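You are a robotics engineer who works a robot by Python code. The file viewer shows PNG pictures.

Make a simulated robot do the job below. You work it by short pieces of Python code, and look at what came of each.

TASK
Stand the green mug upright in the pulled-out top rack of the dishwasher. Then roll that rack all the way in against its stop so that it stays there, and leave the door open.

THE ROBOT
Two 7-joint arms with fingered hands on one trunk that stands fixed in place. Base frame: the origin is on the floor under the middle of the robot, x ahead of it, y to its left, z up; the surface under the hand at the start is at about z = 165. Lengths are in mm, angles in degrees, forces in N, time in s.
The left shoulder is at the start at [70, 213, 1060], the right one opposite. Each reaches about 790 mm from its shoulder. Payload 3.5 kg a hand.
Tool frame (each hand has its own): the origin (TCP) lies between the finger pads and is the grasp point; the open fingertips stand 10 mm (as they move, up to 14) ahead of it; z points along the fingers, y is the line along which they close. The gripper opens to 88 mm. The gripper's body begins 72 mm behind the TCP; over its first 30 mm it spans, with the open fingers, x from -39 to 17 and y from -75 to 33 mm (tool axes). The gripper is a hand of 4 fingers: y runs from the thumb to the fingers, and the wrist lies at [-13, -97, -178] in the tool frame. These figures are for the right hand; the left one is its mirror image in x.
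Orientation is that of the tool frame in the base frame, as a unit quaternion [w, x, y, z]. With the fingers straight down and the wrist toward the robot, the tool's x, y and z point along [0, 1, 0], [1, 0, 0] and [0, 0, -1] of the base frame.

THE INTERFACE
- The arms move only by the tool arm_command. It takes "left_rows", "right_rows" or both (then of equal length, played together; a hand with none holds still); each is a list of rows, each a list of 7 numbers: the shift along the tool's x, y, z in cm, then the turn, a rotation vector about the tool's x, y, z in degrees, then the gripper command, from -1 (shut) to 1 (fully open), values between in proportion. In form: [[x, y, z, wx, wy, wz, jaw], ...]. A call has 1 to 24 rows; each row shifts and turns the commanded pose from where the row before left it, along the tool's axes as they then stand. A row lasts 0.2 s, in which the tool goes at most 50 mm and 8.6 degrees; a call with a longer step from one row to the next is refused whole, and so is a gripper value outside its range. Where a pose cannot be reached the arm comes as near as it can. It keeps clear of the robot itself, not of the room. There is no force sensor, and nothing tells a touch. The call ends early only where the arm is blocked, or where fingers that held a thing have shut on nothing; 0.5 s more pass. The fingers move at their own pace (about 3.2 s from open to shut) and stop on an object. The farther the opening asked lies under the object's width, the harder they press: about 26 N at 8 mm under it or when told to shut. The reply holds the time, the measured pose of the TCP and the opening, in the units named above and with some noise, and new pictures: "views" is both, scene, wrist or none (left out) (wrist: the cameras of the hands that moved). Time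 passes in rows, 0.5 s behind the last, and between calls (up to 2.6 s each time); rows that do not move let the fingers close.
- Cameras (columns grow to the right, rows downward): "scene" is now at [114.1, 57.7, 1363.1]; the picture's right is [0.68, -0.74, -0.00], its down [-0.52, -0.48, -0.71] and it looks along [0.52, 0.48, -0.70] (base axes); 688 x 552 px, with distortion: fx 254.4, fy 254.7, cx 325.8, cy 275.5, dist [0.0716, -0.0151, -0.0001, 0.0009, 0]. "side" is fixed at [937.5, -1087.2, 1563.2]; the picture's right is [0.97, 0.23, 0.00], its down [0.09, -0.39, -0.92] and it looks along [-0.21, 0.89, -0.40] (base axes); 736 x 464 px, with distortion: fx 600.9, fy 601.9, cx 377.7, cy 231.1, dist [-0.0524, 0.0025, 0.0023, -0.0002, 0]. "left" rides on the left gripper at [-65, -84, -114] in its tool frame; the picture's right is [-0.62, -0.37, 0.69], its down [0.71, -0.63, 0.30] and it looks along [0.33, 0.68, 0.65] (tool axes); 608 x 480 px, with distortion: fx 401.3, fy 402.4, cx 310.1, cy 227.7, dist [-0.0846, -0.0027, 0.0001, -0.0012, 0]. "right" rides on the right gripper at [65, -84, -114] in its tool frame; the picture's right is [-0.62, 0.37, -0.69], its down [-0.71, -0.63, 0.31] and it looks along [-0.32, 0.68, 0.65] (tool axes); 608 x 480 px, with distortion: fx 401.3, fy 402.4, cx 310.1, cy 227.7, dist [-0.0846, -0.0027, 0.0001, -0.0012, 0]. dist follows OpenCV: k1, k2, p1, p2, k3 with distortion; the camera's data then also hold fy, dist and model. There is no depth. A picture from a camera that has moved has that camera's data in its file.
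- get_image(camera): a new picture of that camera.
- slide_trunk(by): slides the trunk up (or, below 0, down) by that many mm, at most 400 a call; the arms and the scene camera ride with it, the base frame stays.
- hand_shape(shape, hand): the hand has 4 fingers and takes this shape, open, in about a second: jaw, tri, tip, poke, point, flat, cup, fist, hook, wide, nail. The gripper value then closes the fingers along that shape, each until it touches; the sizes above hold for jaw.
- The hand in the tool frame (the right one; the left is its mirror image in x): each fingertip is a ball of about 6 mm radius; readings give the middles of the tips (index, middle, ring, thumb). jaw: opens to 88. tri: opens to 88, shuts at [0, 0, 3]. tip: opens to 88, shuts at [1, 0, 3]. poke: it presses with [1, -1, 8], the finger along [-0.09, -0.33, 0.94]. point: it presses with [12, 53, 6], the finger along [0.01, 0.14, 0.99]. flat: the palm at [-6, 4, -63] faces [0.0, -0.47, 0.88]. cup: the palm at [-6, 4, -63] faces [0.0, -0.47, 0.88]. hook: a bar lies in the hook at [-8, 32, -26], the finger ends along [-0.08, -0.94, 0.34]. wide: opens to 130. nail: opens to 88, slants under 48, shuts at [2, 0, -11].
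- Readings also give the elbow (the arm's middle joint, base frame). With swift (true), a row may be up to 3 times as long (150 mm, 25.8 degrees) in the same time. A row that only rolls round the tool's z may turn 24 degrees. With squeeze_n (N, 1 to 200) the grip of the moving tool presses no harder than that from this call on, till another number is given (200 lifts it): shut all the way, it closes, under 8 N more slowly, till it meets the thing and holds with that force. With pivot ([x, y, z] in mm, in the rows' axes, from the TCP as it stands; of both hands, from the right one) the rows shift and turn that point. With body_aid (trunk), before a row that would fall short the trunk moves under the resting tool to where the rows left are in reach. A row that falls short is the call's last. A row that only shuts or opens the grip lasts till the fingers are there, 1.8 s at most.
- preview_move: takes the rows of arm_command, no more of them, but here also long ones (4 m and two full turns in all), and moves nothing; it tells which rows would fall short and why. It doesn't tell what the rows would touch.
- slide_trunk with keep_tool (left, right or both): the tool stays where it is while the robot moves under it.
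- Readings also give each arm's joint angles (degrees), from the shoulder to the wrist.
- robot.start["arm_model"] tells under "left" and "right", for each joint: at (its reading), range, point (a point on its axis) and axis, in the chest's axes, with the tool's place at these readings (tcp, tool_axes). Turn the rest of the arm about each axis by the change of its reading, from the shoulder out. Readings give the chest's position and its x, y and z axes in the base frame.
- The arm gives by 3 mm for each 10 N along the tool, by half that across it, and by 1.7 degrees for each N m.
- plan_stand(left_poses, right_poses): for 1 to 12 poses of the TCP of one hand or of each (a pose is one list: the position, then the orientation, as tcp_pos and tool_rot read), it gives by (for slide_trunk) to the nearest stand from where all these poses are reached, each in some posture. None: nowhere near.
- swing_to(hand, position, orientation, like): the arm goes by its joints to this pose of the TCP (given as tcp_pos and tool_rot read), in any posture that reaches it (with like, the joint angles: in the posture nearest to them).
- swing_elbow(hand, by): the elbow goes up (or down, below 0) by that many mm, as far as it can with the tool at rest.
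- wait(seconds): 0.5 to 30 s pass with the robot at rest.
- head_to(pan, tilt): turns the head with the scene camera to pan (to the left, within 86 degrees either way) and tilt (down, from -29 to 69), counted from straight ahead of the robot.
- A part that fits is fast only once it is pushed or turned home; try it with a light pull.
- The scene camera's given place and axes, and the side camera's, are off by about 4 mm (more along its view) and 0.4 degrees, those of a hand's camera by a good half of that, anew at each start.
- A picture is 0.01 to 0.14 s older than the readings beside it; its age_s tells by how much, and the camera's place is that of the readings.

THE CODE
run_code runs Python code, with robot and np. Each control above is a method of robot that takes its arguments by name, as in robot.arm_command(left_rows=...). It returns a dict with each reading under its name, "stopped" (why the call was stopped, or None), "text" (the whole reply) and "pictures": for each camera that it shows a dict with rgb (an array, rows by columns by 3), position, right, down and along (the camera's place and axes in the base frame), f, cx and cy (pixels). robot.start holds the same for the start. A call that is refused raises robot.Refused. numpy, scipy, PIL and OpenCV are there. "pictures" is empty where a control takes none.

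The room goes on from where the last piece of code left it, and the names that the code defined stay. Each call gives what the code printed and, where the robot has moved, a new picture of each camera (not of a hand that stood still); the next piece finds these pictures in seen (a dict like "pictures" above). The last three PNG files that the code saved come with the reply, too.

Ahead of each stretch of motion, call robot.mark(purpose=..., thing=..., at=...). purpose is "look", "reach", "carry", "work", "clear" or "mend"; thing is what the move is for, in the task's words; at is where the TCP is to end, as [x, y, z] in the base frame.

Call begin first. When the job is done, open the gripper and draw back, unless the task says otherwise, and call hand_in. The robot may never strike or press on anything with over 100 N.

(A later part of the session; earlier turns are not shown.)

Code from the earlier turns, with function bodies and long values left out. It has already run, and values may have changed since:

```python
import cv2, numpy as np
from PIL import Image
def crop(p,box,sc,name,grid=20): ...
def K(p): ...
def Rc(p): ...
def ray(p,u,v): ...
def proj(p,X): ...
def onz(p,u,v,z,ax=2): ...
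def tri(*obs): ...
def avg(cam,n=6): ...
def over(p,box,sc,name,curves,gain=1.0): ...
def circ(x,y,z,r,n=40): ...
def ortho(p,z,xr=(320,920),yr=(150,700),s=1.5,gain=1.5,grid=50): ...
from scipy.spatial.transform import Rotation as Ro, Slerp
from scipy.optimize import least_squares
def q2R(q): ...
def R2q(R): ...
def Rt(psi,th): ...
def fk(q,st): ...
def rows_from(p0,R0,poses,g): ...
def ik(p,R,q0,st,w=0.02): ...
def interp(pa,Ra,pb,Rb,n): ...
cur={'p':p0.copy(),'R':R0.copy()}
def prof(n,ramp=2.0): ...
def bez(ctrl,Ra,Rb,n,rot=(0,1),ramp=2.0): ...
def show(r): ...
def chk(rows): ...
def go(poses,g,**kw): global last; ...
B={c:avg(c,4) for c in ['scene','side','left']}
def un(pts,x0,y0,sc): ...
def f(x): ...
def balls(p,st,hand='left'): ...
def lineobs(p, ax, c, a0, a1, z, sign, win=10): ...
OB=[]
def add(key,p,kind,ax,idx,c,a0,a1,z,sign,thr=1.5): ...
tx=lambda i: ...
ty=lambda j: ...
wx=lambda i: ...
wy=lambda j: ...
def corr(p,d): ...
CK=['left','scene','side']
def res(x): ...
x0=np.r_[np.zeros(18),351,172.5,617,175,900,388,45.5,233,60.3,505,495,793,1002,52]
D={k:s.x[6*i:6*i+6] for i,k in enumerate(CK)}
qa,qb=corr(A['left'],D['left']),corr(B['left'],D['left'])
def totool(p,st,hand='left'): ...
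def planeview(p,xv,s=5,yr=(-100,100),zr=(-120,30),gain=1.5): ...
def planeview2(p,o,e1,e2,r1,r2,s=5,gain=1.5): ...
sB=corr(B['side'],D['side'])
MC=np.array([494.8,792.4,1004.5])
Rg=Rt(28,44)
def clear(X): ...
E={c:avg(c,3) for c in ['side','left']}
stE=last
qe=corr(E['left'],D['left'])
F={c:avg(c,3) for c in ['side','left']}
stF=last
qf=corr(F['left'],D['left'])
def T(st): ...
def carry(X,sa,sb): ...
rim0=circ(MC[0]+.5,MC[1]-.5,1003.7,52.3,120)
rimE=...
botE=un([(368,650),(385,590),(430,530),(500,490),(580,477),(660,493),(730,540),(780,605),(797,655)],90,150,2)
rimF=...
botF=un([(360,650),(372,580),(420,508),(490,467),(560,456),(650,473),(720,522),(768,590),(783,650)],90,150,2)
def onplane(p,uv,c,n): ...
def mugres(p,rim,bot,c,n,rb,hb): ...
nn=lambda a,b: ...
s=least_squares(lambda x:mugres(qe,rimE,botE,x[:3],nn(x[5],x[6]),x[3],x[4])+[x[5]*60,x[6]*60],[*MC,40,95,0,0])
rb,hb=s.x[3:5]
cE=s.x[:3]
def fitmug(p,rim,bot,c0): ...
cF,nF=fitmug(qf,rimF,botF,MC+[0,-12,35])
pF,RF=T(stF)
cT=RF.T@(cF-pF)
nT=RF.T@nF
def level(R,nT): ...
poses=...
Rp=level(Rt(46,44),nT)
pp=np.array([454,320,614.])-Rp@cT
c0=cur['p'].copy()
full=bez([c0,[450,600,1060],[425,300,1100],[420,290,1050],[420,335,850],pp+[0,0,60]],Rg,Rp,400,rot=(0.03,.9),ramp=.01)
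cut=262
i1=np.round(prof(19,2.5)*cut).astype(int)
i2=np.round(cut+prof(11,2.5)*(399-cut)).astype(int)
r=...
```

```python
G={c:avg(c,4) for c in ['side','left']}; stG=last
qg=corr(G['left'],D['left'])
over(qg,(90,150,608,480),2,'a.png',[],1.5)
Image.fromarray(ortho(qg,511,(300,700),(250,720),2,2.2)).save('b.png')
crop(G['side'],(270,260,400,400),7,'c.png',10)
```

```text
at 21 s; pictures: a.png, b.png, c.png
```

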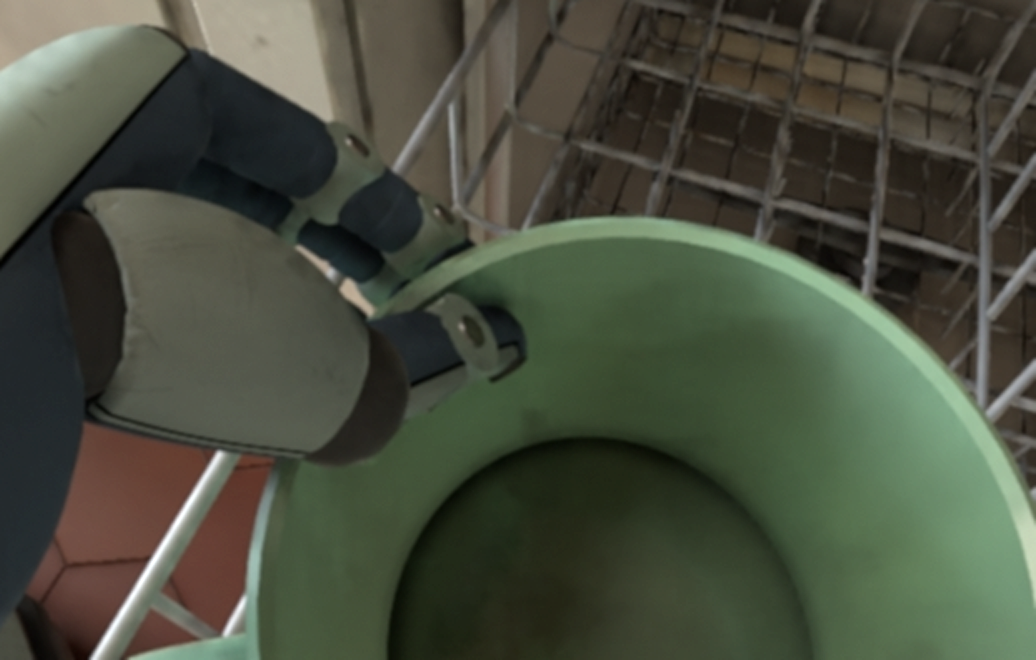

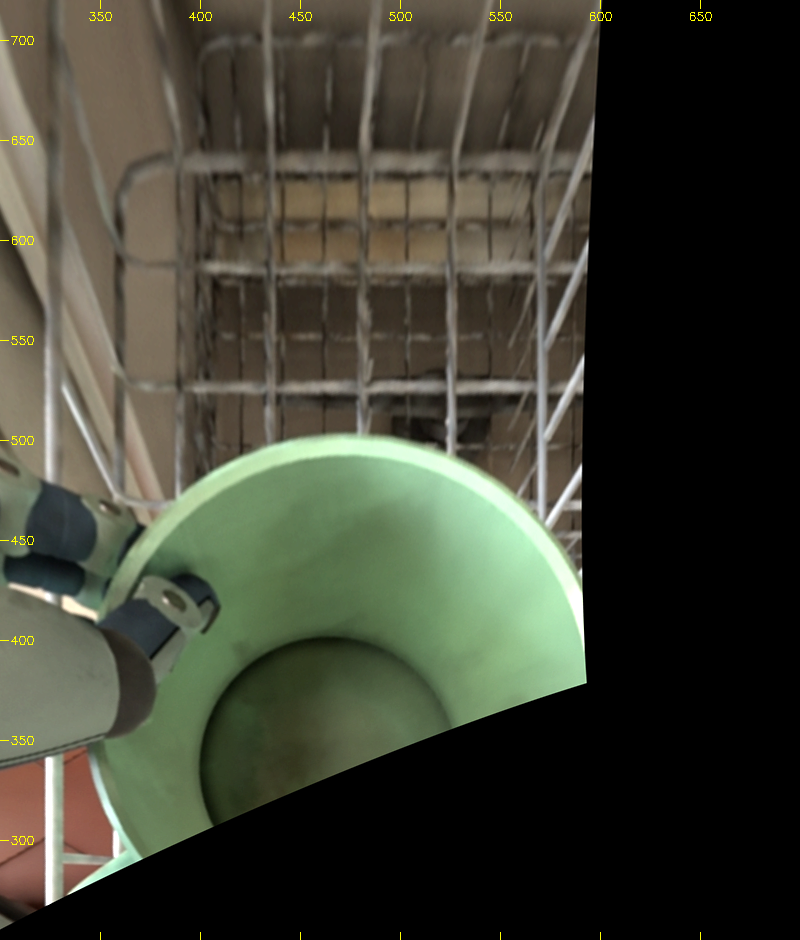

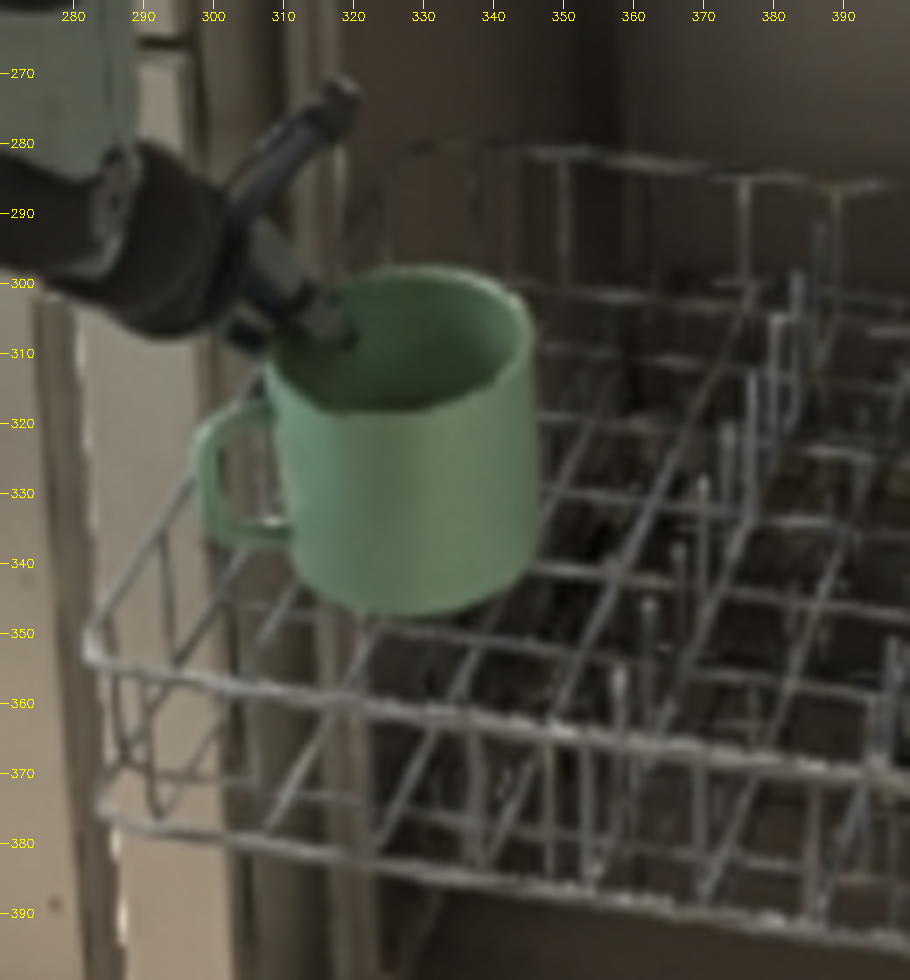

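```python
rimG=un([(253,640),(254,550),(270,480),(405,295),(480,254),(610,224),(700,233),(800,267),(900,332),(975,420),(1022,510)],90,150,2)
botG=un([(388,650),(400,572),(445,497),(510,452),(590,437),(670,454),(745,503),(796,578),(815,650)],90,150,2)
n0=len(OB)
for i in range(0,4):
    add('left',G['left'],'rack',0,i,388+45.3*i,535,578,511,1,1.0)
for j in (5,6):
    add('left',G['left'],'rack',1,j,230.5+59.6*j,440,475,511,1,1.0);add('left',G['left'],'rack',1,j,230.5+59.6*j,488,520,511,1,1.0)
print(len(OB)-n0)
s=least_squares(res,x0,loss='soft_l1');print(s.x[:18].reshape(3,6));print(s.x[18:]);print(np.sqrt(np.diag(np.linalg.inv(s.jac.T@s.jac)))[18:]);print(s.fun[18+n0:18+len(OB)])
D2={k:s.x[6*i:6*i+6] for i,k in enumerate(CK)}
cG,nG=fitmug(qg,rimG,botG,[454,320,674])
def circ3(c,n,r,k=50):
    a=np.cross(n,[0,1,0]);a/=np.linalg.norm(a);b=np.cross(n,a);t=np.linspace(0,2*np.pi,k)[:,None];return c+r*(np.cos(t)*a+np.sin(t)*b)
def mugc(c,n): return [circ3(c,n,53),circ3(c-n*88,n,53),circ3(c-n*102,n,40)]
a=over(corr(G['side'],D['side']),(290,285,360,355),8,None,mugc(cG,nG),1.3)
b=over(corr(E['side'],D['side']),(340,130,410,200),8,None,mugc(cE,np.array([0,0,1.])))
Image.fromarray(np.hstack([a,b])).save('a.png')
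print('base',cG-nG*102)
```

```text
8
[[ 2.   -0.95  2.99 -0.02 -0.23  0.03]
 [ 0.47 -1.77  4.49 -0.07 -0.03  0.21]
 [-0.14  0.36  2.03  0.04  0.03  0.21]]
[ 353.05  171.    614.96  175.18  900.09  388.79   45.04  231.53   59.35  508.62  496.51  794.86 1000.49   52.63]
[1.1  0.51 1.75 0.8  2.94 1.17 0.15 2.09 0.51 3.9  1.58 1.97 2.97 0.53]
[-3.45  1.49  1.88  1.25  0.01  0.45 -0.34 -0.08]
[455.54 317.38 673.6 ] [-2.27 -3.52] [-0.43  0.12  0.3  -0.08 -0.37  0.1  -0.05  0.06  0.31 -0.15 -0.32 -0.07  0.46  0.43 -0.02 -0.44 -0.31  0.38  0.4   0.11]
base [459.57 323.64 571.87]
at 21 s; pictures: a.png
```

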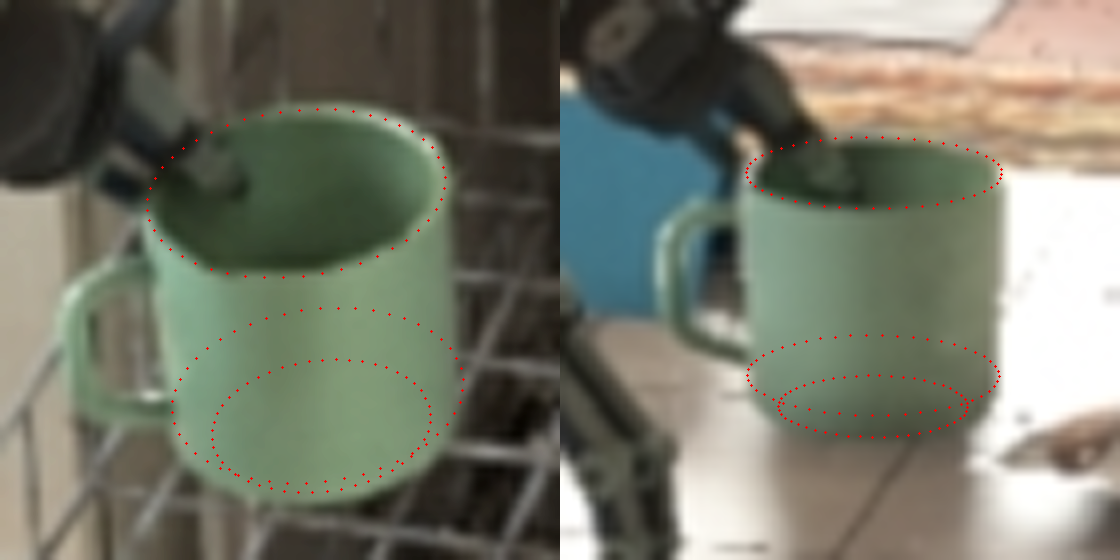

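```python
pG,RG=T(stG)
nG2=nn(np.radians(-1.5),np.radians(-3.5))
cT=RG.T@(cG-pG); nT=RG.T@nG2
Rp=Ro.from_euler('z',-6,degrees=True).as_matrix()@level(RG,nT); pp=np.array([457,321,613.5])-Rp@cT
print(pp,[ (pp+Rp@np.array(t)).round() for t in ([23,2,0],[23,21,-26],[23,35,-28],[39,0,-60])])
robot.mark(purpose='carry',thing='green mug',at=pp.tolist())
tgt=pp-(pG-cur['p'])
sl=Slerp([0,1],Ro.from_matrix([cur['R'],Rp]));c0=cur['p'].copy()
poses=[(c0+(tgt-c0)*[min(1,u/.7),min(1,u/.7),u],sl(min(1,u/.7)).as_matrix()) for u in (.1,.27,.46,.63,.76,.85,.92,.97,1)]
r=go(poses,-1)
H={c:avg(c,3) for c in ['side','left']}; stH=last
qh=corr(H['left'],D['left'])
over(qh,(90,150,608,480),2,'a.png',[carry(circ3(cG,nG,52.3,120),stG,stH),carry(circ3(cG-nG*hb,nG,rb,80),stG,stH)],1.5)
crop(H['side'],(270,260,400,400),7,'b.png',10)
```

```text
[419.5  361.66 589.91] [array([406., 350., 575.]), array([379., 356., 593.]), array([369., 366., 593.]), array([366., 319., 611.])]
9 rows; max step 11.846867910369092 1.9315328944674963
stopped None
t 23.4
left_tcp_pos [418.4, 361.8, 593.1]
left_tool_rot [0.336, -0.344, 0.874, 0.067]
left_grip_width 0.1
left_fingertips [[-5.2, 4.9, 2.1], [11.6, 2.8, 2.5], [22.5, 0.8, -1.2], [-1.8, -5.3, 2.0]]
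left_joint angles [84.8, -5.3, 3.7, 88.4, 51.4, 1.2, 153.7]
left_elbow [360.6, 181.2, 1003.7]
chest position [2.6, 0.2, 1059.9]
err [-0.89 -1.45  4.09] [-0.05 -0.03 -0.01]
at 23 s; pictures: scene, left, side, a.png, b.png
```

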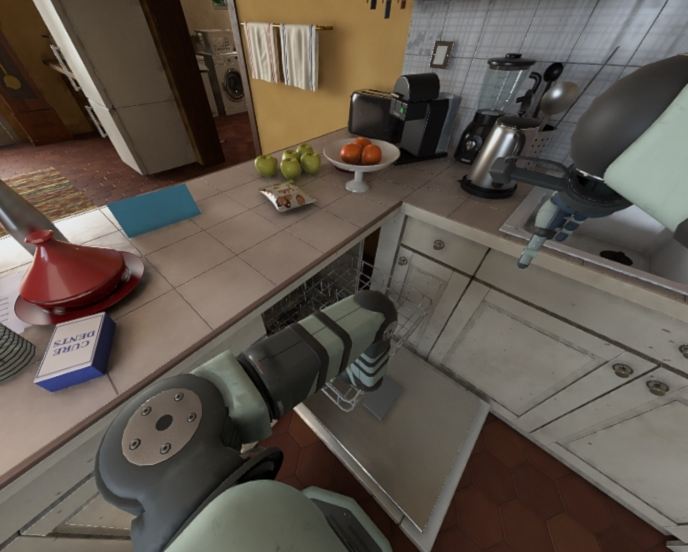

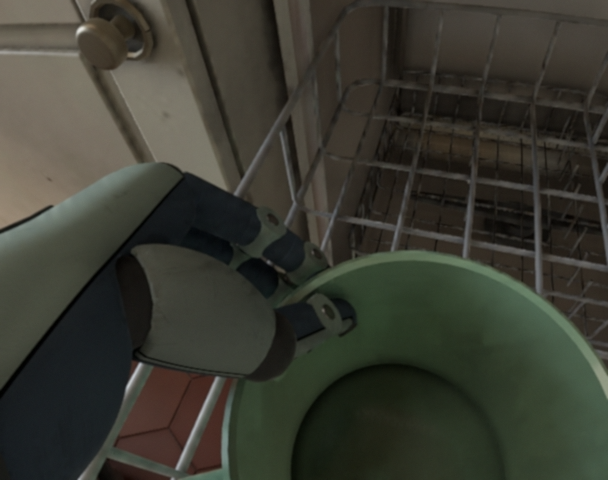

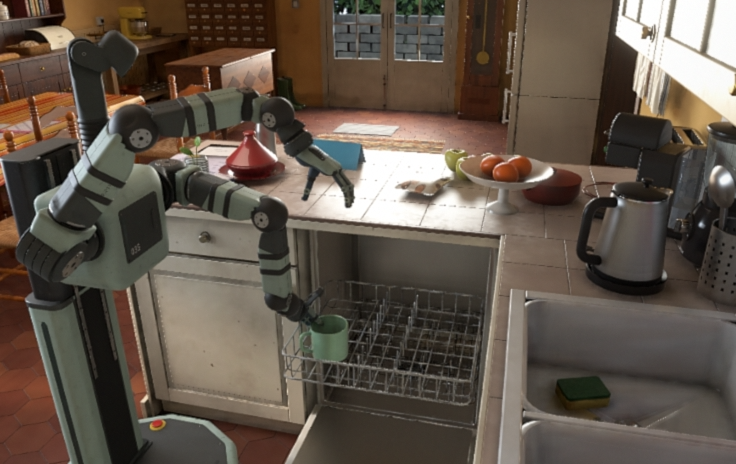

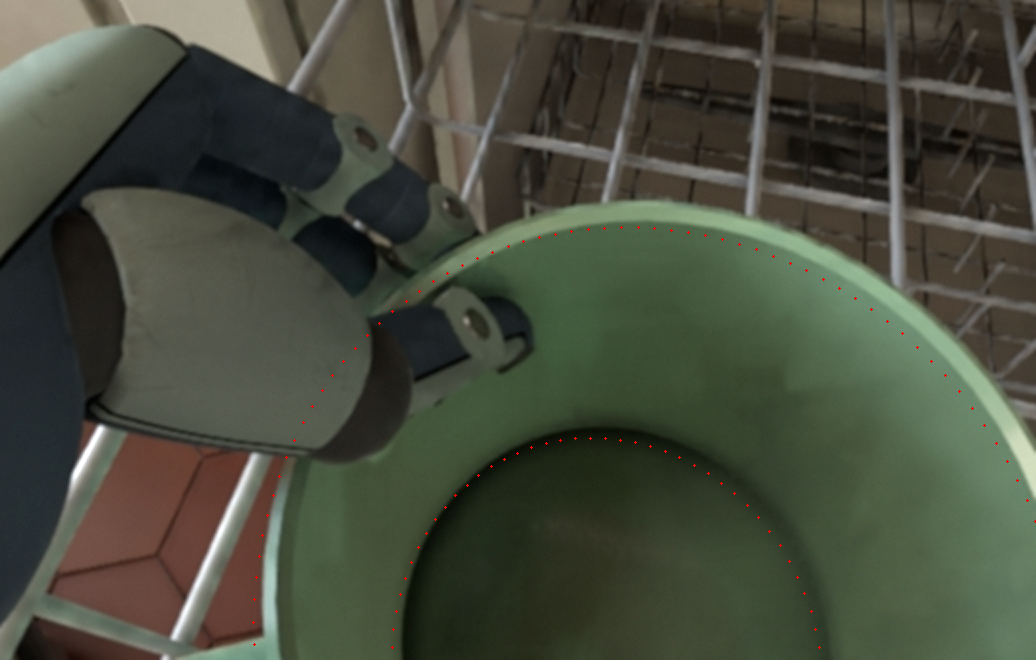

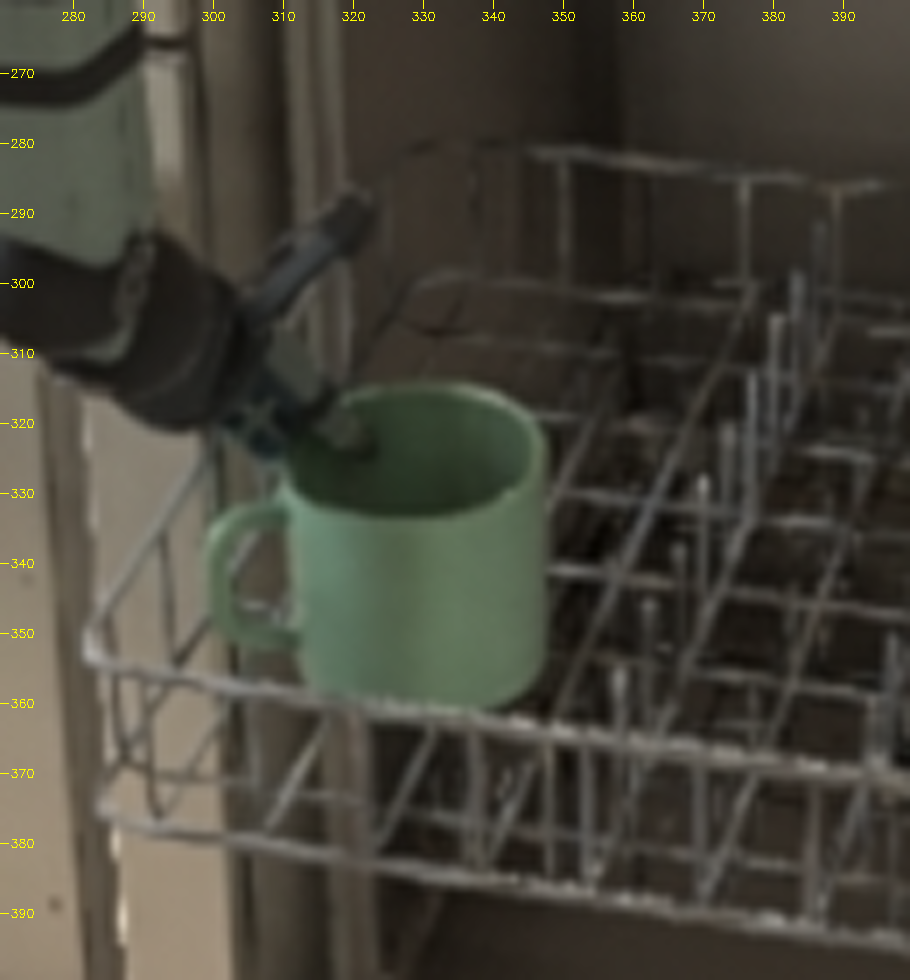

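```python
rimH=un([(271,640),(271,550),(287,475),(405,292),(480,243),(630,209),(700,214),(800,243),(900,303),(975,380),(1025,460)],90,150,2)
botH=un([(402,650),(411,572),(452,497),(520,446),(605,428),(690,446),(760,494),(812,572),(830,650)],90,150,2)
cH,nH=fitmug(qh,rimH,botH,[454,320,614])
print(qg['position'],qh['position'])
def bright(p,g): return np.clip(p['rgb']*g,0,255).astype(np.uint8)
crop(bright(G['left'],2.5),(300,0,608,300),3.5,'a.png')
crop(bright(H['left'],2.5),(270,0,608,270),3.5,'b.png')
crop(bright(B['side'],2.2),(290,220,510,430),5,'c.png')
```

```text
[456.54 324.95 617.21] [-1.34  0.25] [ 0.    0.01 -0.18 -0.18  0.01 -0.01  0.05  0.18  0.14 -0.16 -0.3   0.13  0.48  0.2  -0.34 -0.43  0.1   0.46  0.32 -0.15]
[446.13 284.33 786.33] [446.1  296.46 731.14]
at 23 s; pictures: a.png, b.png, c.png
```

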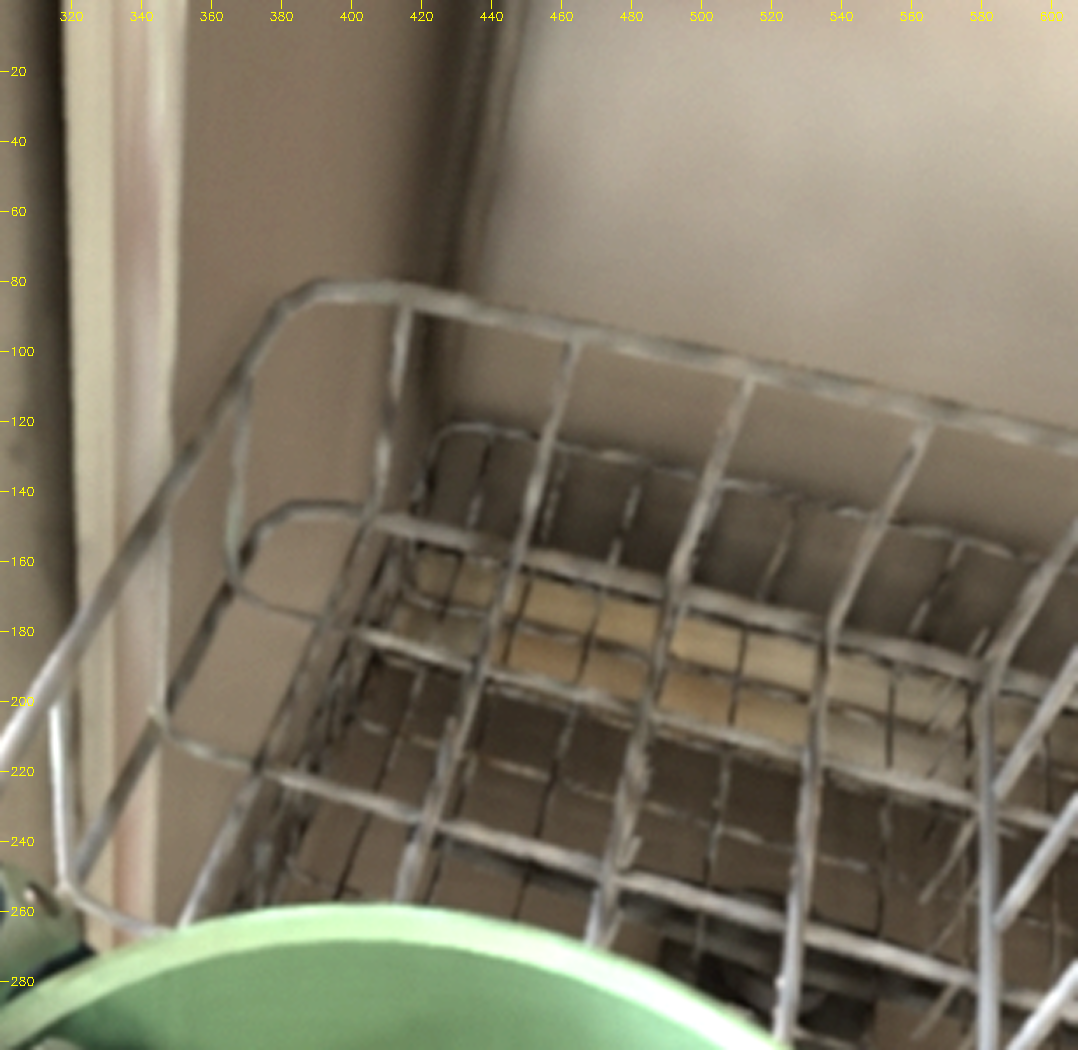

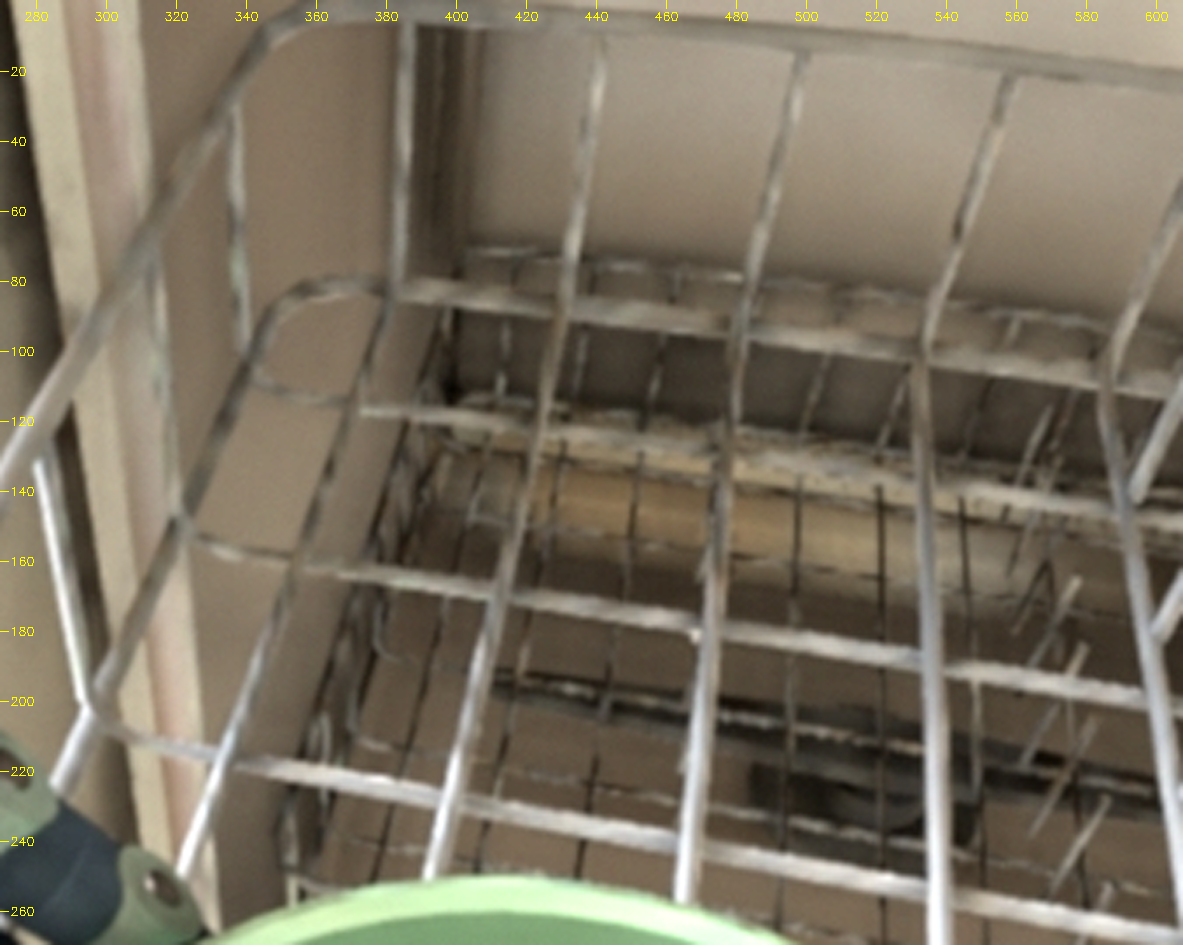

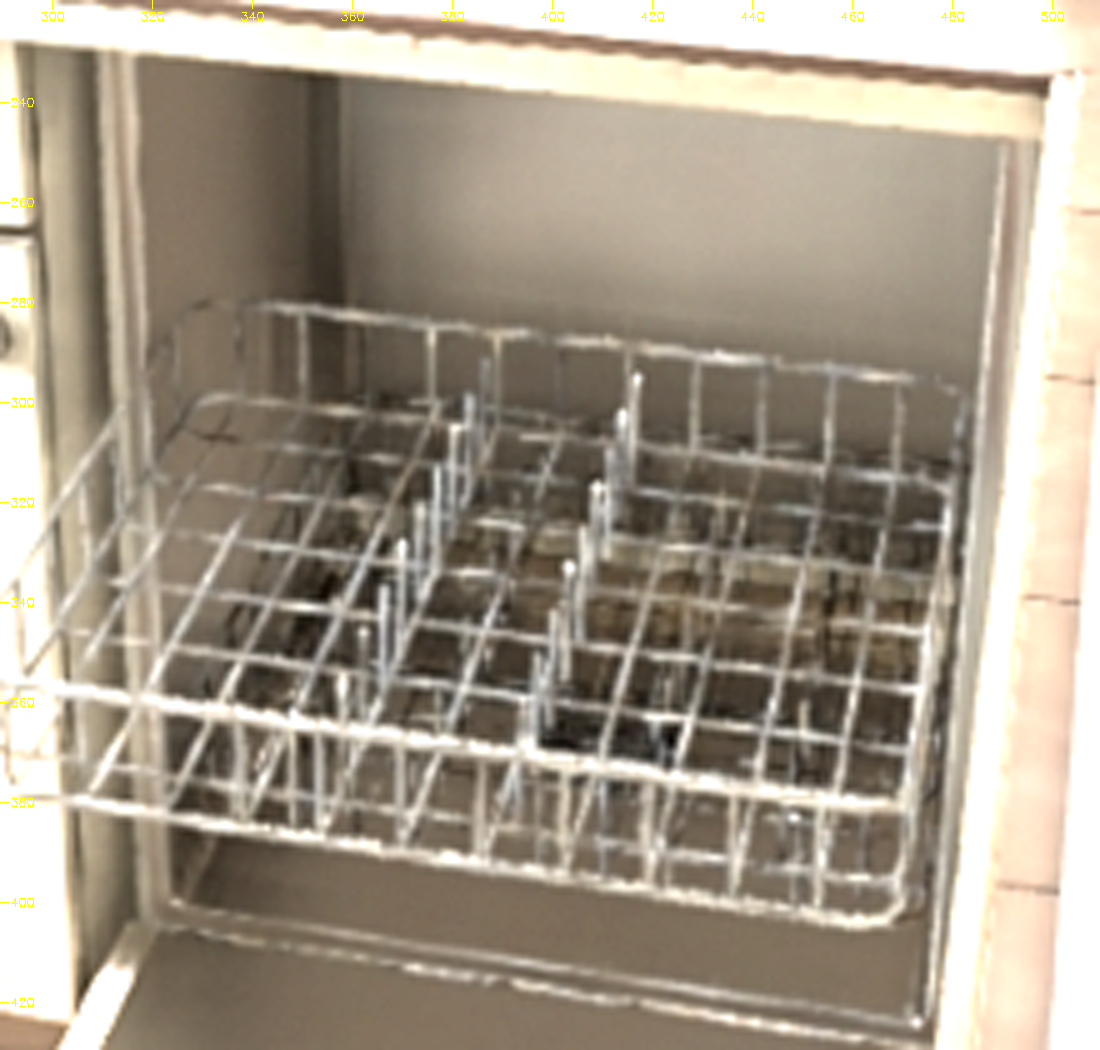

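```python
lowG=un([(492,430),(566,445),(643,462),(799,500),(963,540)],300,0,3.5); li=[0,1,2,4,6]
lowH=un([(518,252),(594,262),(676,268),(843,288),(1018,315)],270,0,3.5)
upG=un([(407,295),(577,335),(753,372),(930,408)],300,0,3.5); upH=un([(408,12),(603,25),(806,42),(1015,62)],270,0,3.5)
for DD in (D,D2):
  a,b=corr(G['left'],DD['left']),corr(H['left'],DD['left'])
  for nm,pg_,ph_,ii,g0 in [('low',lowG,lowH,li,[388,970,300]),('up',upG,upH,range(4),[388,640,587])]:
    s=least_squares(lambda x:np.r_[(proj(a,[[x[0]+45.05*i,x[1],x[2]] for i in ii])-pg_).ravel(),(proj(b,[[x[0]+45.05*i,x[1],x[2]] for i in ii])-ph_).ravel()],g0);print(nm,s.x,np.abs(s.fun).max())
for x in (510,555):
  for tl,th in ((20,15),(15,25),(10,25)):
    Rq=Ro.from_euler('x',tl,degrees=True).as_matrix()@Rt(0,th)
    ps=[(cur['p']+[0,0,70],cur['R']),(np.array([x,135,650.]),Rq),(np.array([x,135,575.]),Rq)]+[(np.array([x,y,575.]),Rq) for y in (300,400,450,480,500,520)]
    print(x,tl,th,robot.preview_move(left_rows=rows_from(cur['p'],cur['R'],ps,-.6))['text'])
```

```text
low [ 389.29 1038.4   288.04] 1.0737804827642918
up [389.46 637.74 587.37] 1.7347107483653872
low [ 388.05 1040.6   285.75] 1.0397134364080358
up [389.31 639.68 585.  ] 1.621437235048944
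510 20 15 left hand would fall short: row 2, 3, 4 (row 2: joint 2, 5 at its end (1 is at the shoulder); short by 51.0 mm and 11.0 degrees; another posture of the arm reaches the last pose; with body_aid the robot looks for a place from which the rows are in reach)
left fingertips at the last pose, as now bent (base frame): [[514.0, 524.0, 576.0], [498.0, 523.0, 572.0], [486.0, 521.0, 572.0], [511.0, 514.0, 573.0]]
510 15 25 left hand would fall short: row 2, 3, 4 (row 2: joint 2, 5 at its end (1 is at the shoulder); short by 21.0 mm and 4.0 degrees; another posture of the arm reaches the last pose; with body_aid the robot looks for a place from which the rows are in reach)
left fingertips at the last pose, as now bent (base frame): [[515.0, 524.0, 577.0], [499.0, 523.0, 570.0], [488.0, 522.0, 568.0], [511.0, 514.0, 574.0]]
510 10 25 left hand would fall short: row 3 (row 3: the arm would meet the robot's body; short by 47.0 mm and 0.0 degrees; another posture of the arm reaches the last pose; with body_aid the robot looks for a place from which the rows are in reach)
left fingertips at the last pose, as now bent (base frame): [[515.0, 523.0, 576.0], [499.0, 523.0, 570.0], [487.0, 521.0, 567.0], [511.0, 514.0, 574.0]]
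555 20 15 left hand would fall short: row 2, 3, 4 (row 2: joint 2, 5 at its end (1 is at the shoulder); short by 65.0 mm and 13.0 degrees; another posture of the arm reaches the last pose; with body_aid the robot looks for a place from which the rows are in reach)
left fingertips at the last pose, as now bent (base frame): [[559.0, 524.0, 576.0], [543.0, 523.0, 572.0], [531.0, 521.0, 572.0], [556.0, 514.0, 573.0]]
555 15 25 left hand would fall short: row 2, 3, 4 (row 2: the arm would meet the robot's body; short by 30.0 mm and 5.0 degrees; another posture of the arm reaches the last pose; with body_aid the robot looks for a place from which the rows are in reach)
left fingertips at the last pose, as now bent (base frame): [[560.0, 524.0, 577.0], [544.0, 523.0, 570.0], [533.0, 522.0, 568.0], [557.0, 514.0, 574.0]]
555 10 25 left hand would fall short: row 3, 4 (row 3: the arm would meet the robot's body; short by 74.0 mm and 0.0 degrees; another posture of the arm reaches the last pose; with body_aid the robot looks for a place from which the rows are in reach)
left fingertips at the last pose, as now bent (base frame): [[560.0, 524.0, 576.0], [544.0, 523.0, 570.0], [533.0, 521.0, 567.0], [556.0, 514.0, 574.0]]
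at 23 s; pictures: scene, side
```

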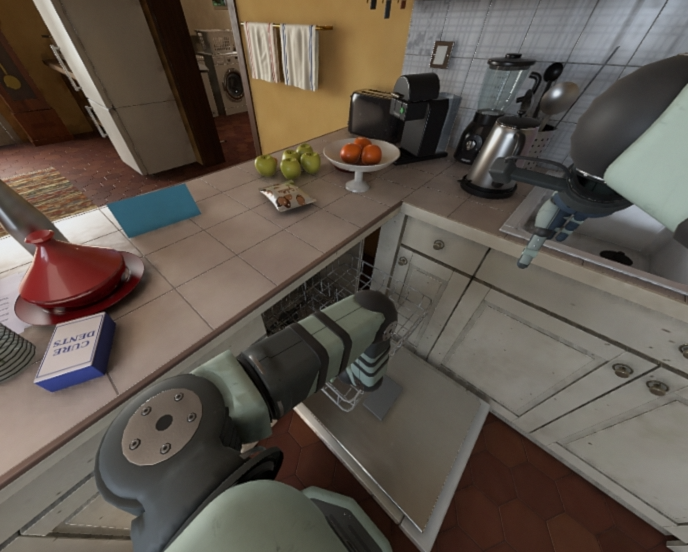

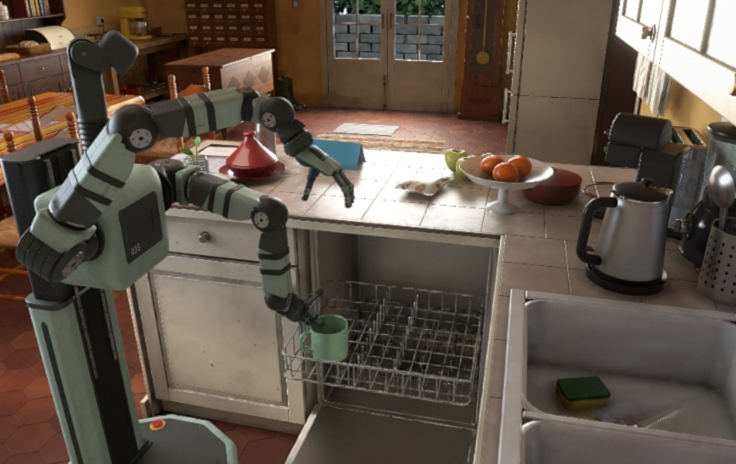

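```python
sc=corr(B['scene'],D['scene'])
print('knob',tri((sB,285,286.7),(qg,181,118),(qh,103,46)))
print('hinge left',tri((sB,320,404),(sc,285,390)))
print('tub lip left',onz(sB,324,401,345,0),onz(sB,319,300,345,0),onz(qg,349,100,345,0),onz(qh,313,40,345,0), 'back',onz(sB,357,250,345,0),onz(qg,445,20,345,0))
print('counter lower edge',onz(sB,400,237,425,1),onz(sB,400,228,425,1))
print('lower rack front', onz(sB,400,391,200), onz(sB,400,367,287))
Image.fromarray(np.hstack([ortho(sc,287,(330,730),(400,900),1.6,2.5),ortho(qa,287,(330,730),(400,900),1.6,2.5)])).save('a.png')
def Rq_(tl,th): return Ro.from_euler('x',tl,degrees=True).as_matrix()@Rt(0,th)
CT=np.array([9,38.5,-16.]) # wire centre in the tool frame when it lies on the backs of the fingers
def pushpose(x,y,th,t0=-5,t1=38):
    R=Rq_(np.interp(y,[190,560],[t0,t1]),th); return np.array([x,y,587])-R@CT,R
def segclear(pts):
    X=np.vstack([np.linspace(pts[a],pts[b],15) for a,b in ((1,3),(3,4),(4,5))])
    return np.hypot(np.maximum(424-X[:,1],0),np.maximum(np.maximum(860-X[:,2],X[:,2]-903),0)).min(), np.linalg.norm(X-[265,430,700],axis=1).min()
for dz,x in ((0,501),(-120,546),(-200,591),(-300,591)):
    st=dict(stH);st['chest position']=np.array(stH['chest position'])+[0,0,dz]
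    q,e=ik(cur['p']+[0,0,65],cur['R'],np.array(stH['left_joint angles']),st)
    for p,R in interp(cur['p']+[0,0,65],cur['R'],*pushpose(x,170,20),6): q,e=ik(p,R,q,st)
    for y in range(170,620,40):
        q,e=ik(*pushpose(x,y,20),q,st);pts=fk(q,st)[2]
        if y in(170,370,610): print(dz,y,q.round(),round(e,1),pts[3].round(),pts[5].round(),np.round(segclear(pts)))
for x in (456,501,546):
  for th in (15,25):
    ps=[(cur['p']+[0,0,65],cur['R']),(pushpose(x,170,th)[0]+[0,0,65],pushpose(x,170,th)[1])]+[pushpose(x,y,th) for y in (170,250,330,410,490,530,560,590,610)]
    print(x,th,robot.preview_move(left_rows=rows_from(cur['p'],cur['R'],ps,-.6))['text'].split('left fingertips')[0])
```

```text
knob (array([276.5, 448.2, 644.8]), [np.float64(4.4), np.float64(2.1), np.float64(2.4)])
hinge left (array([342.6, 525.2, 139.8]), [np.float64(3.4), np.float64(3.4)])
tub lip left [345.   570.84 119.41] [345.   565.18 545.33] [345.   575.63 595.63] [345.   574.91 583.47] back [ 345.   1047.8   505.91] [ 345.   1165.02  446.44]
counter lower edge [643.39 425.   868.77] [642.92 425.   896.21]
lower rack front [621.46 591.99 200.  ] [615.75 612.38 287.  ]
0 170 [ 83. -23.  10.  64.  51.  -9. 105.] 0.0 [334.  92. 998.] [442.  48. 749.] [264. 424.]
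0 370 [ 72. -12.  -7.  58.  53.  -4.  99.] 0.0 [335. 153. 942.] [442. 199. 695.] [260. 292.]
0 610 [ 40.  14. -95.  11.   0. -42. 156.] 12.8 [251. 312. 848.] [431. 412. 636.] [108. 113.]
-120 170 [104. -23.  13.  75.  47. -19. 103.] 0.0 [338.  90. 979.] [487.  48. 749.] [216. 375.]
-120 370 [ 94. -14.  -6.  76.  49.  -7.  96.] 0.0 [358. 143. 932.] [487. 199. 695.] [216. 321.]
-120 610 [ 65.   8. -31.  35.  46. -10.  85.] 0.0 [322. 267. 794.] [487. 411. 622.] [170. 175.]
-200 170 [112. -23.  11.  69.  46. -30.  95.] 0.0 [330.  91. 936.] [532.  48. 749.] [212. 331.]
-200 370 [104. -14.  -7.  74.  47. -15.  88.] 0.0 [355. 142. 901.] [532. 198. 695.] [212. 314.]
-200 610 [ 77.   7. -31.  40.  44. -11.  78.] 0.0 [349. 261. 772.] [532. 411. 622.] [185. 195.]
-300 170 [127. -23.  12.  75.  44. -39.  91.] 0.0 [301.  91. 901.] [532.  48. 749.] [235. 297.]
-300 370 [120. -16.  -7.  83.  45. -20.  83.] 0.0 [331. 136. 878.] [532. 198. 695.] [235. 284.]
-300 610 [ 98.   4. -30.  62.  42.  -3.  74.] 0.0 [364. 245. 775.] [532. 411. 622.] [195. 208.]
456 15 every row is in reach

456 25 every row is in reach

501 15 left hand would fall short: row 10, 11 (row 10: the arm is stretched; short by 31.0 mm and 0.0 degrees; the last pose is in reach with the trunk moved by -100.0 mm; with body_aid the robot looks for a place from which the rows are in reach)

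501 25 left hand would fall short: row 11 (row 11: the arm is stretched; short by 20.0 mm and 0.0 degrees; the last pose is in reach with the trunk moved by -100.0 mm; with body_aid the robot looks for a place from which the rows are in reach)

546 15 left hand would fall short: row 8, 9, 10, 11 (row 8: the arm is stretched; short by 40.0 mm and 4.0 degrees; the last pose is in reach with the trunk moved by -150.0 mm; with body_aid the robot looks for a place from which the rows are in reach)

546 25 left hand would fall short: row 8, 9, 10, 11 (row 8: the arm is stretched; short by 11.0 mm and 1.0 degrees; the last pose is in reach with the trunk moved by -150.0 mm; with body_aid the robot looks for a place from which the rows are in reach)
at 23 s; pictures: scene, side, a.png
```

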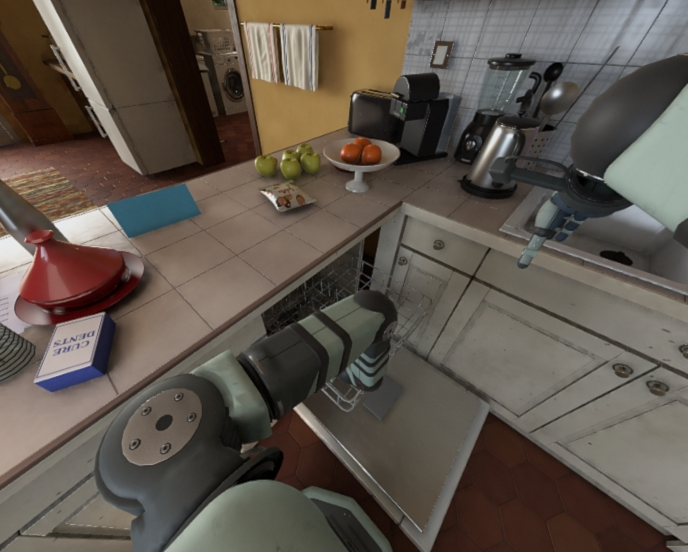

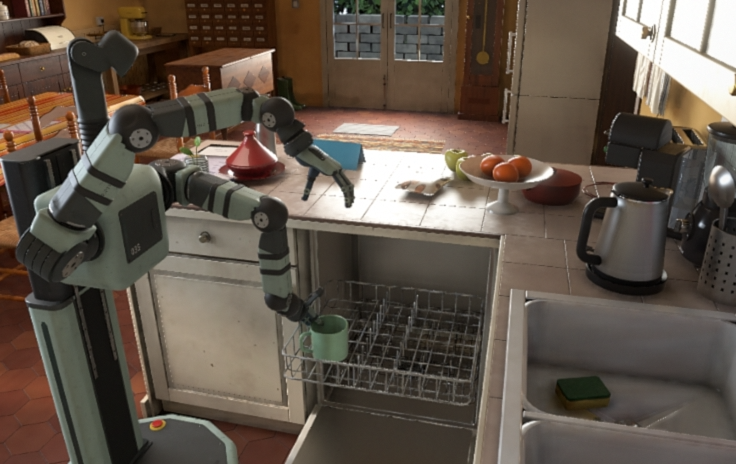

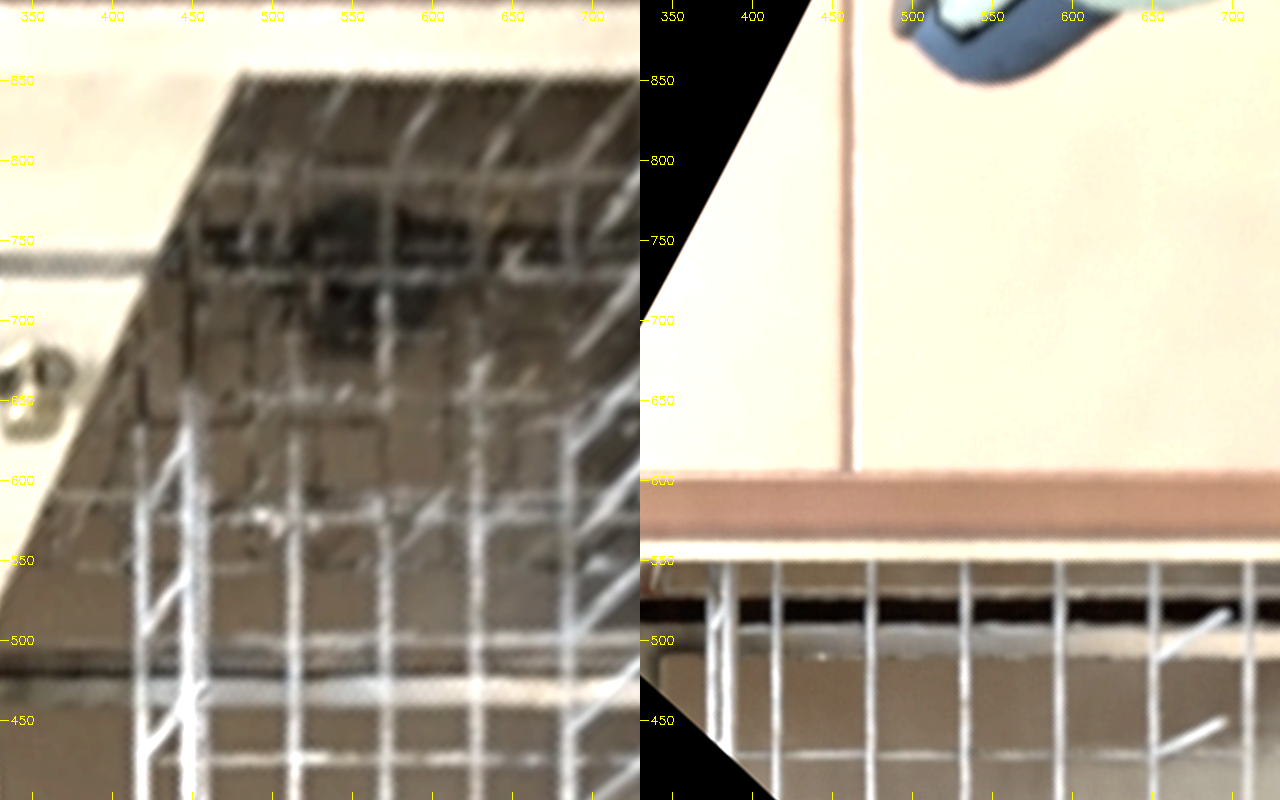

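```python
def PP(y): return pushpose(542,y,25,-4,30)
ps,Rs=PP(166); c0=cur['p'].copy(); DZ=125
poses=bez([c0,c0+[-3,-3,70],c0+[0,-10,120],[500,200,710],ps+[0,0,DZ]],cur['R'],Rs,14,rot=(.18,1),ramp=3)
print(np.array([p for p,R in poses]).round())
pv=robot.preview_move(left_rows=rows_from(cur['p'],cur['R'],poses+[(PP(y)[0]+[0,0,DZ],PP(y)[1]) for y in (250,330,410,490,560,600,615)],-.6));print(pv['text'])
if 'every row is in reach' in pv['text']:
    robot.mark(purpose='clear',thing='green mug',at=poses[4][0].tolist())
    r=go([(c0+[0,0,1.5],cur['R']),(c0+[0,0,1.5],cur['R'])],[-.8,-.6])
```

```text
[[419. 363. 597.]
 [419. 361. 614.]
 [421. 355. 641.]
 [428. 341. 665.]
 [439. 319. 682.]
 [452. 295. 692.]
 [466. 270. 698.]
 [480. 245. 703.]
 [495. 220. 705.]
 [511. 195. 706.]
 [526. 170. 706.]
 [542. 147. 705.]
 [552. 133. 704.]
 [557. 127. 704.]]
every row is in reach
left fingertips at the last pose, as now bent (base frame): [[561.0, 590.0, 686.0], [545.0, 592.0, 680.0], [534.0, 591.0, 677.0], [558.0, 582.0, 681.0]]
2 rows; max step 1.5 0.0
stopped None
t 25.1
left_tcp_pos [417.4, 360.9, 590.4]
left_tool_rot [0.335, -0.345, 0.874, 0.067]
left_grip_width 24.2
left_fingertips [[-5.8, 18.7, 3.6], [8.6, 19.0, 2.8], [22.7, 18.8, 0.2], [0.4, -19.9, 3.2]]
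left_joint angles [84.6, -5.4, 3.8, 88.1, 51.4, 1.1, 153.7]
left_elbow [362.1, 183.0, 1002.1]
chest position [3.0, 0.5, 1059.8]
err [-1.89 -2.35 -0.11] [-0.13  0.08 -0.1 ]
at 25 s; pictures: scene, left, side
```

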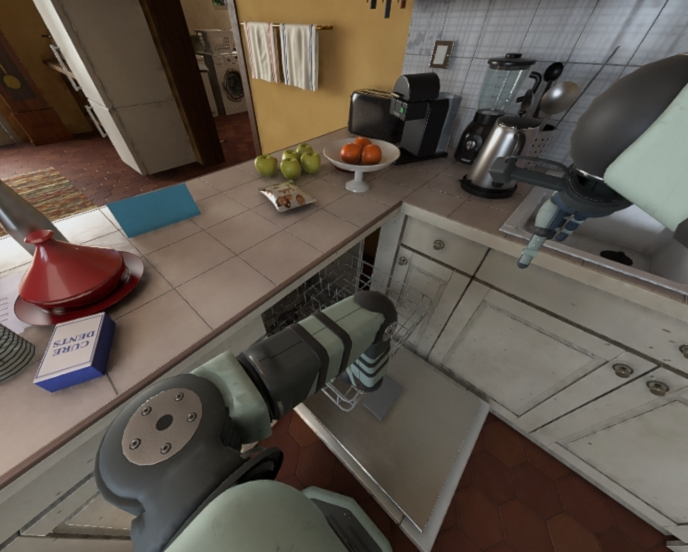

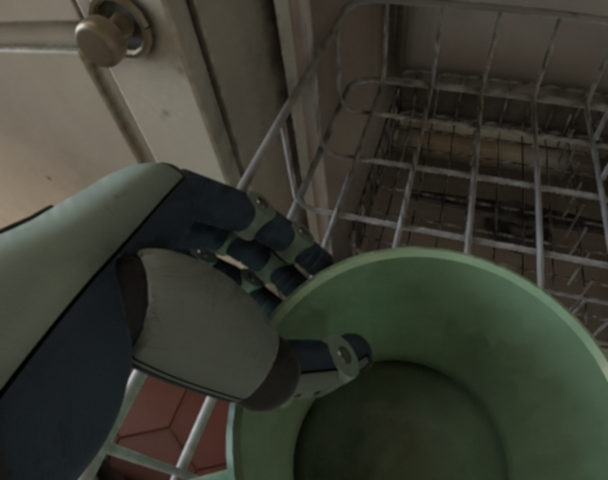

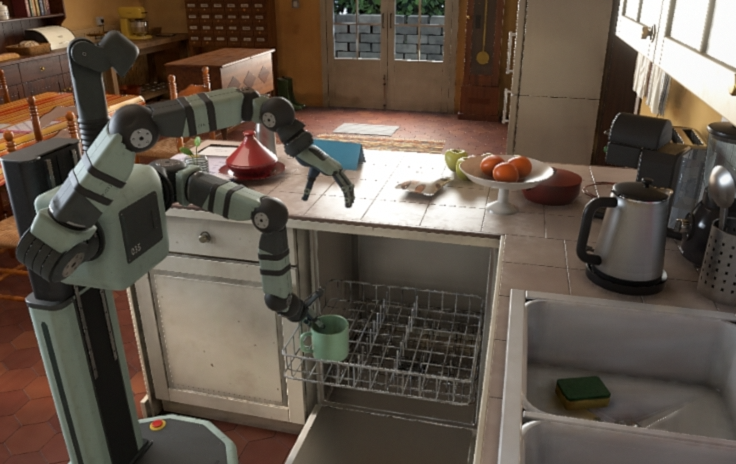

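```python
robot.mark(purpose='reach',thing='top rack',at=ps.tolist())
r=go(poses,-.6)
if r['stopped'] is None and np.linalg.norm(np.array(r['left_tcp_pos'])-cur['p'])<6:
    r=robot.slide_trunk(by=-DZ); show(r); last=r; cur['p']=cur['p']-[0,0,DZ]; print('err',np.array(r['left_tcp_pos'])-cur['p'])
I={c:avg(c,3) for c in ['side','left','scene']}; stI=last
def rackfront(y): 
    xs=np.arange(380,860,5.);return [np.c_[xs,np.full(len(xs),y),np.full(len(xs),z)] for z in (587,510)]
over(corr(I['left'],D2['left']),(0,0,608,480),2,'a.png',rackfront(192),1.5)
over(corr(I['side'],D['side']),(270,260,490,420),5,'b.png',rackfront(192),1.3)
```

```text
14 rows; max step 29.362051040231645 4.660696954151344
stopped None
t 28.5
left_tcp_pos [557.6, 125.5, 707.3]
left_tool_rot [0.216, -0.011, 0.976, -0.036]
left_grip_width 24.2
left_fingertips [[-5.8, 18.7, 3.6], [8.6, 19.0, 2.8], [22.7, 18.8, 0.2], [0.4, -19.9, 3.2]]
left_joint angles [101.3, -15.4, 29.6, 75.5, 65.3, -4.4, 99.0]
left_elbow [347.2, 120.5, 1085.2]
chest position [4.9, 1.1, 1060.7]
err [ 0.68 -1.35  3.29] [ 0.13  0.03 -0.43]
stopped None
t 30.6
left_tcp_pos [556.6, 124.6, 582.8]
left_tool_rot [0.218, -0.01, 0.975, -0.034]
left_grip_width 24.2
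left_fingertips [[-5.8, 18.7, 3.6], [8.6, 19.0, 2.8], [22.7, 18.8, 0.2], [0.4, -19.9, 3.2]]
left_joint angles [101.2, -15.4, 29.8, 75.4, 65.4, -4.3, 99.0]
left_elbow [348.7, 119.9, 968.3]
chest position [3.1, 0.1, 934.0]
err [-0.32 -2.25  3.79]
at 31 s; pictures: scene, right, left, side, a.png, b.png
```

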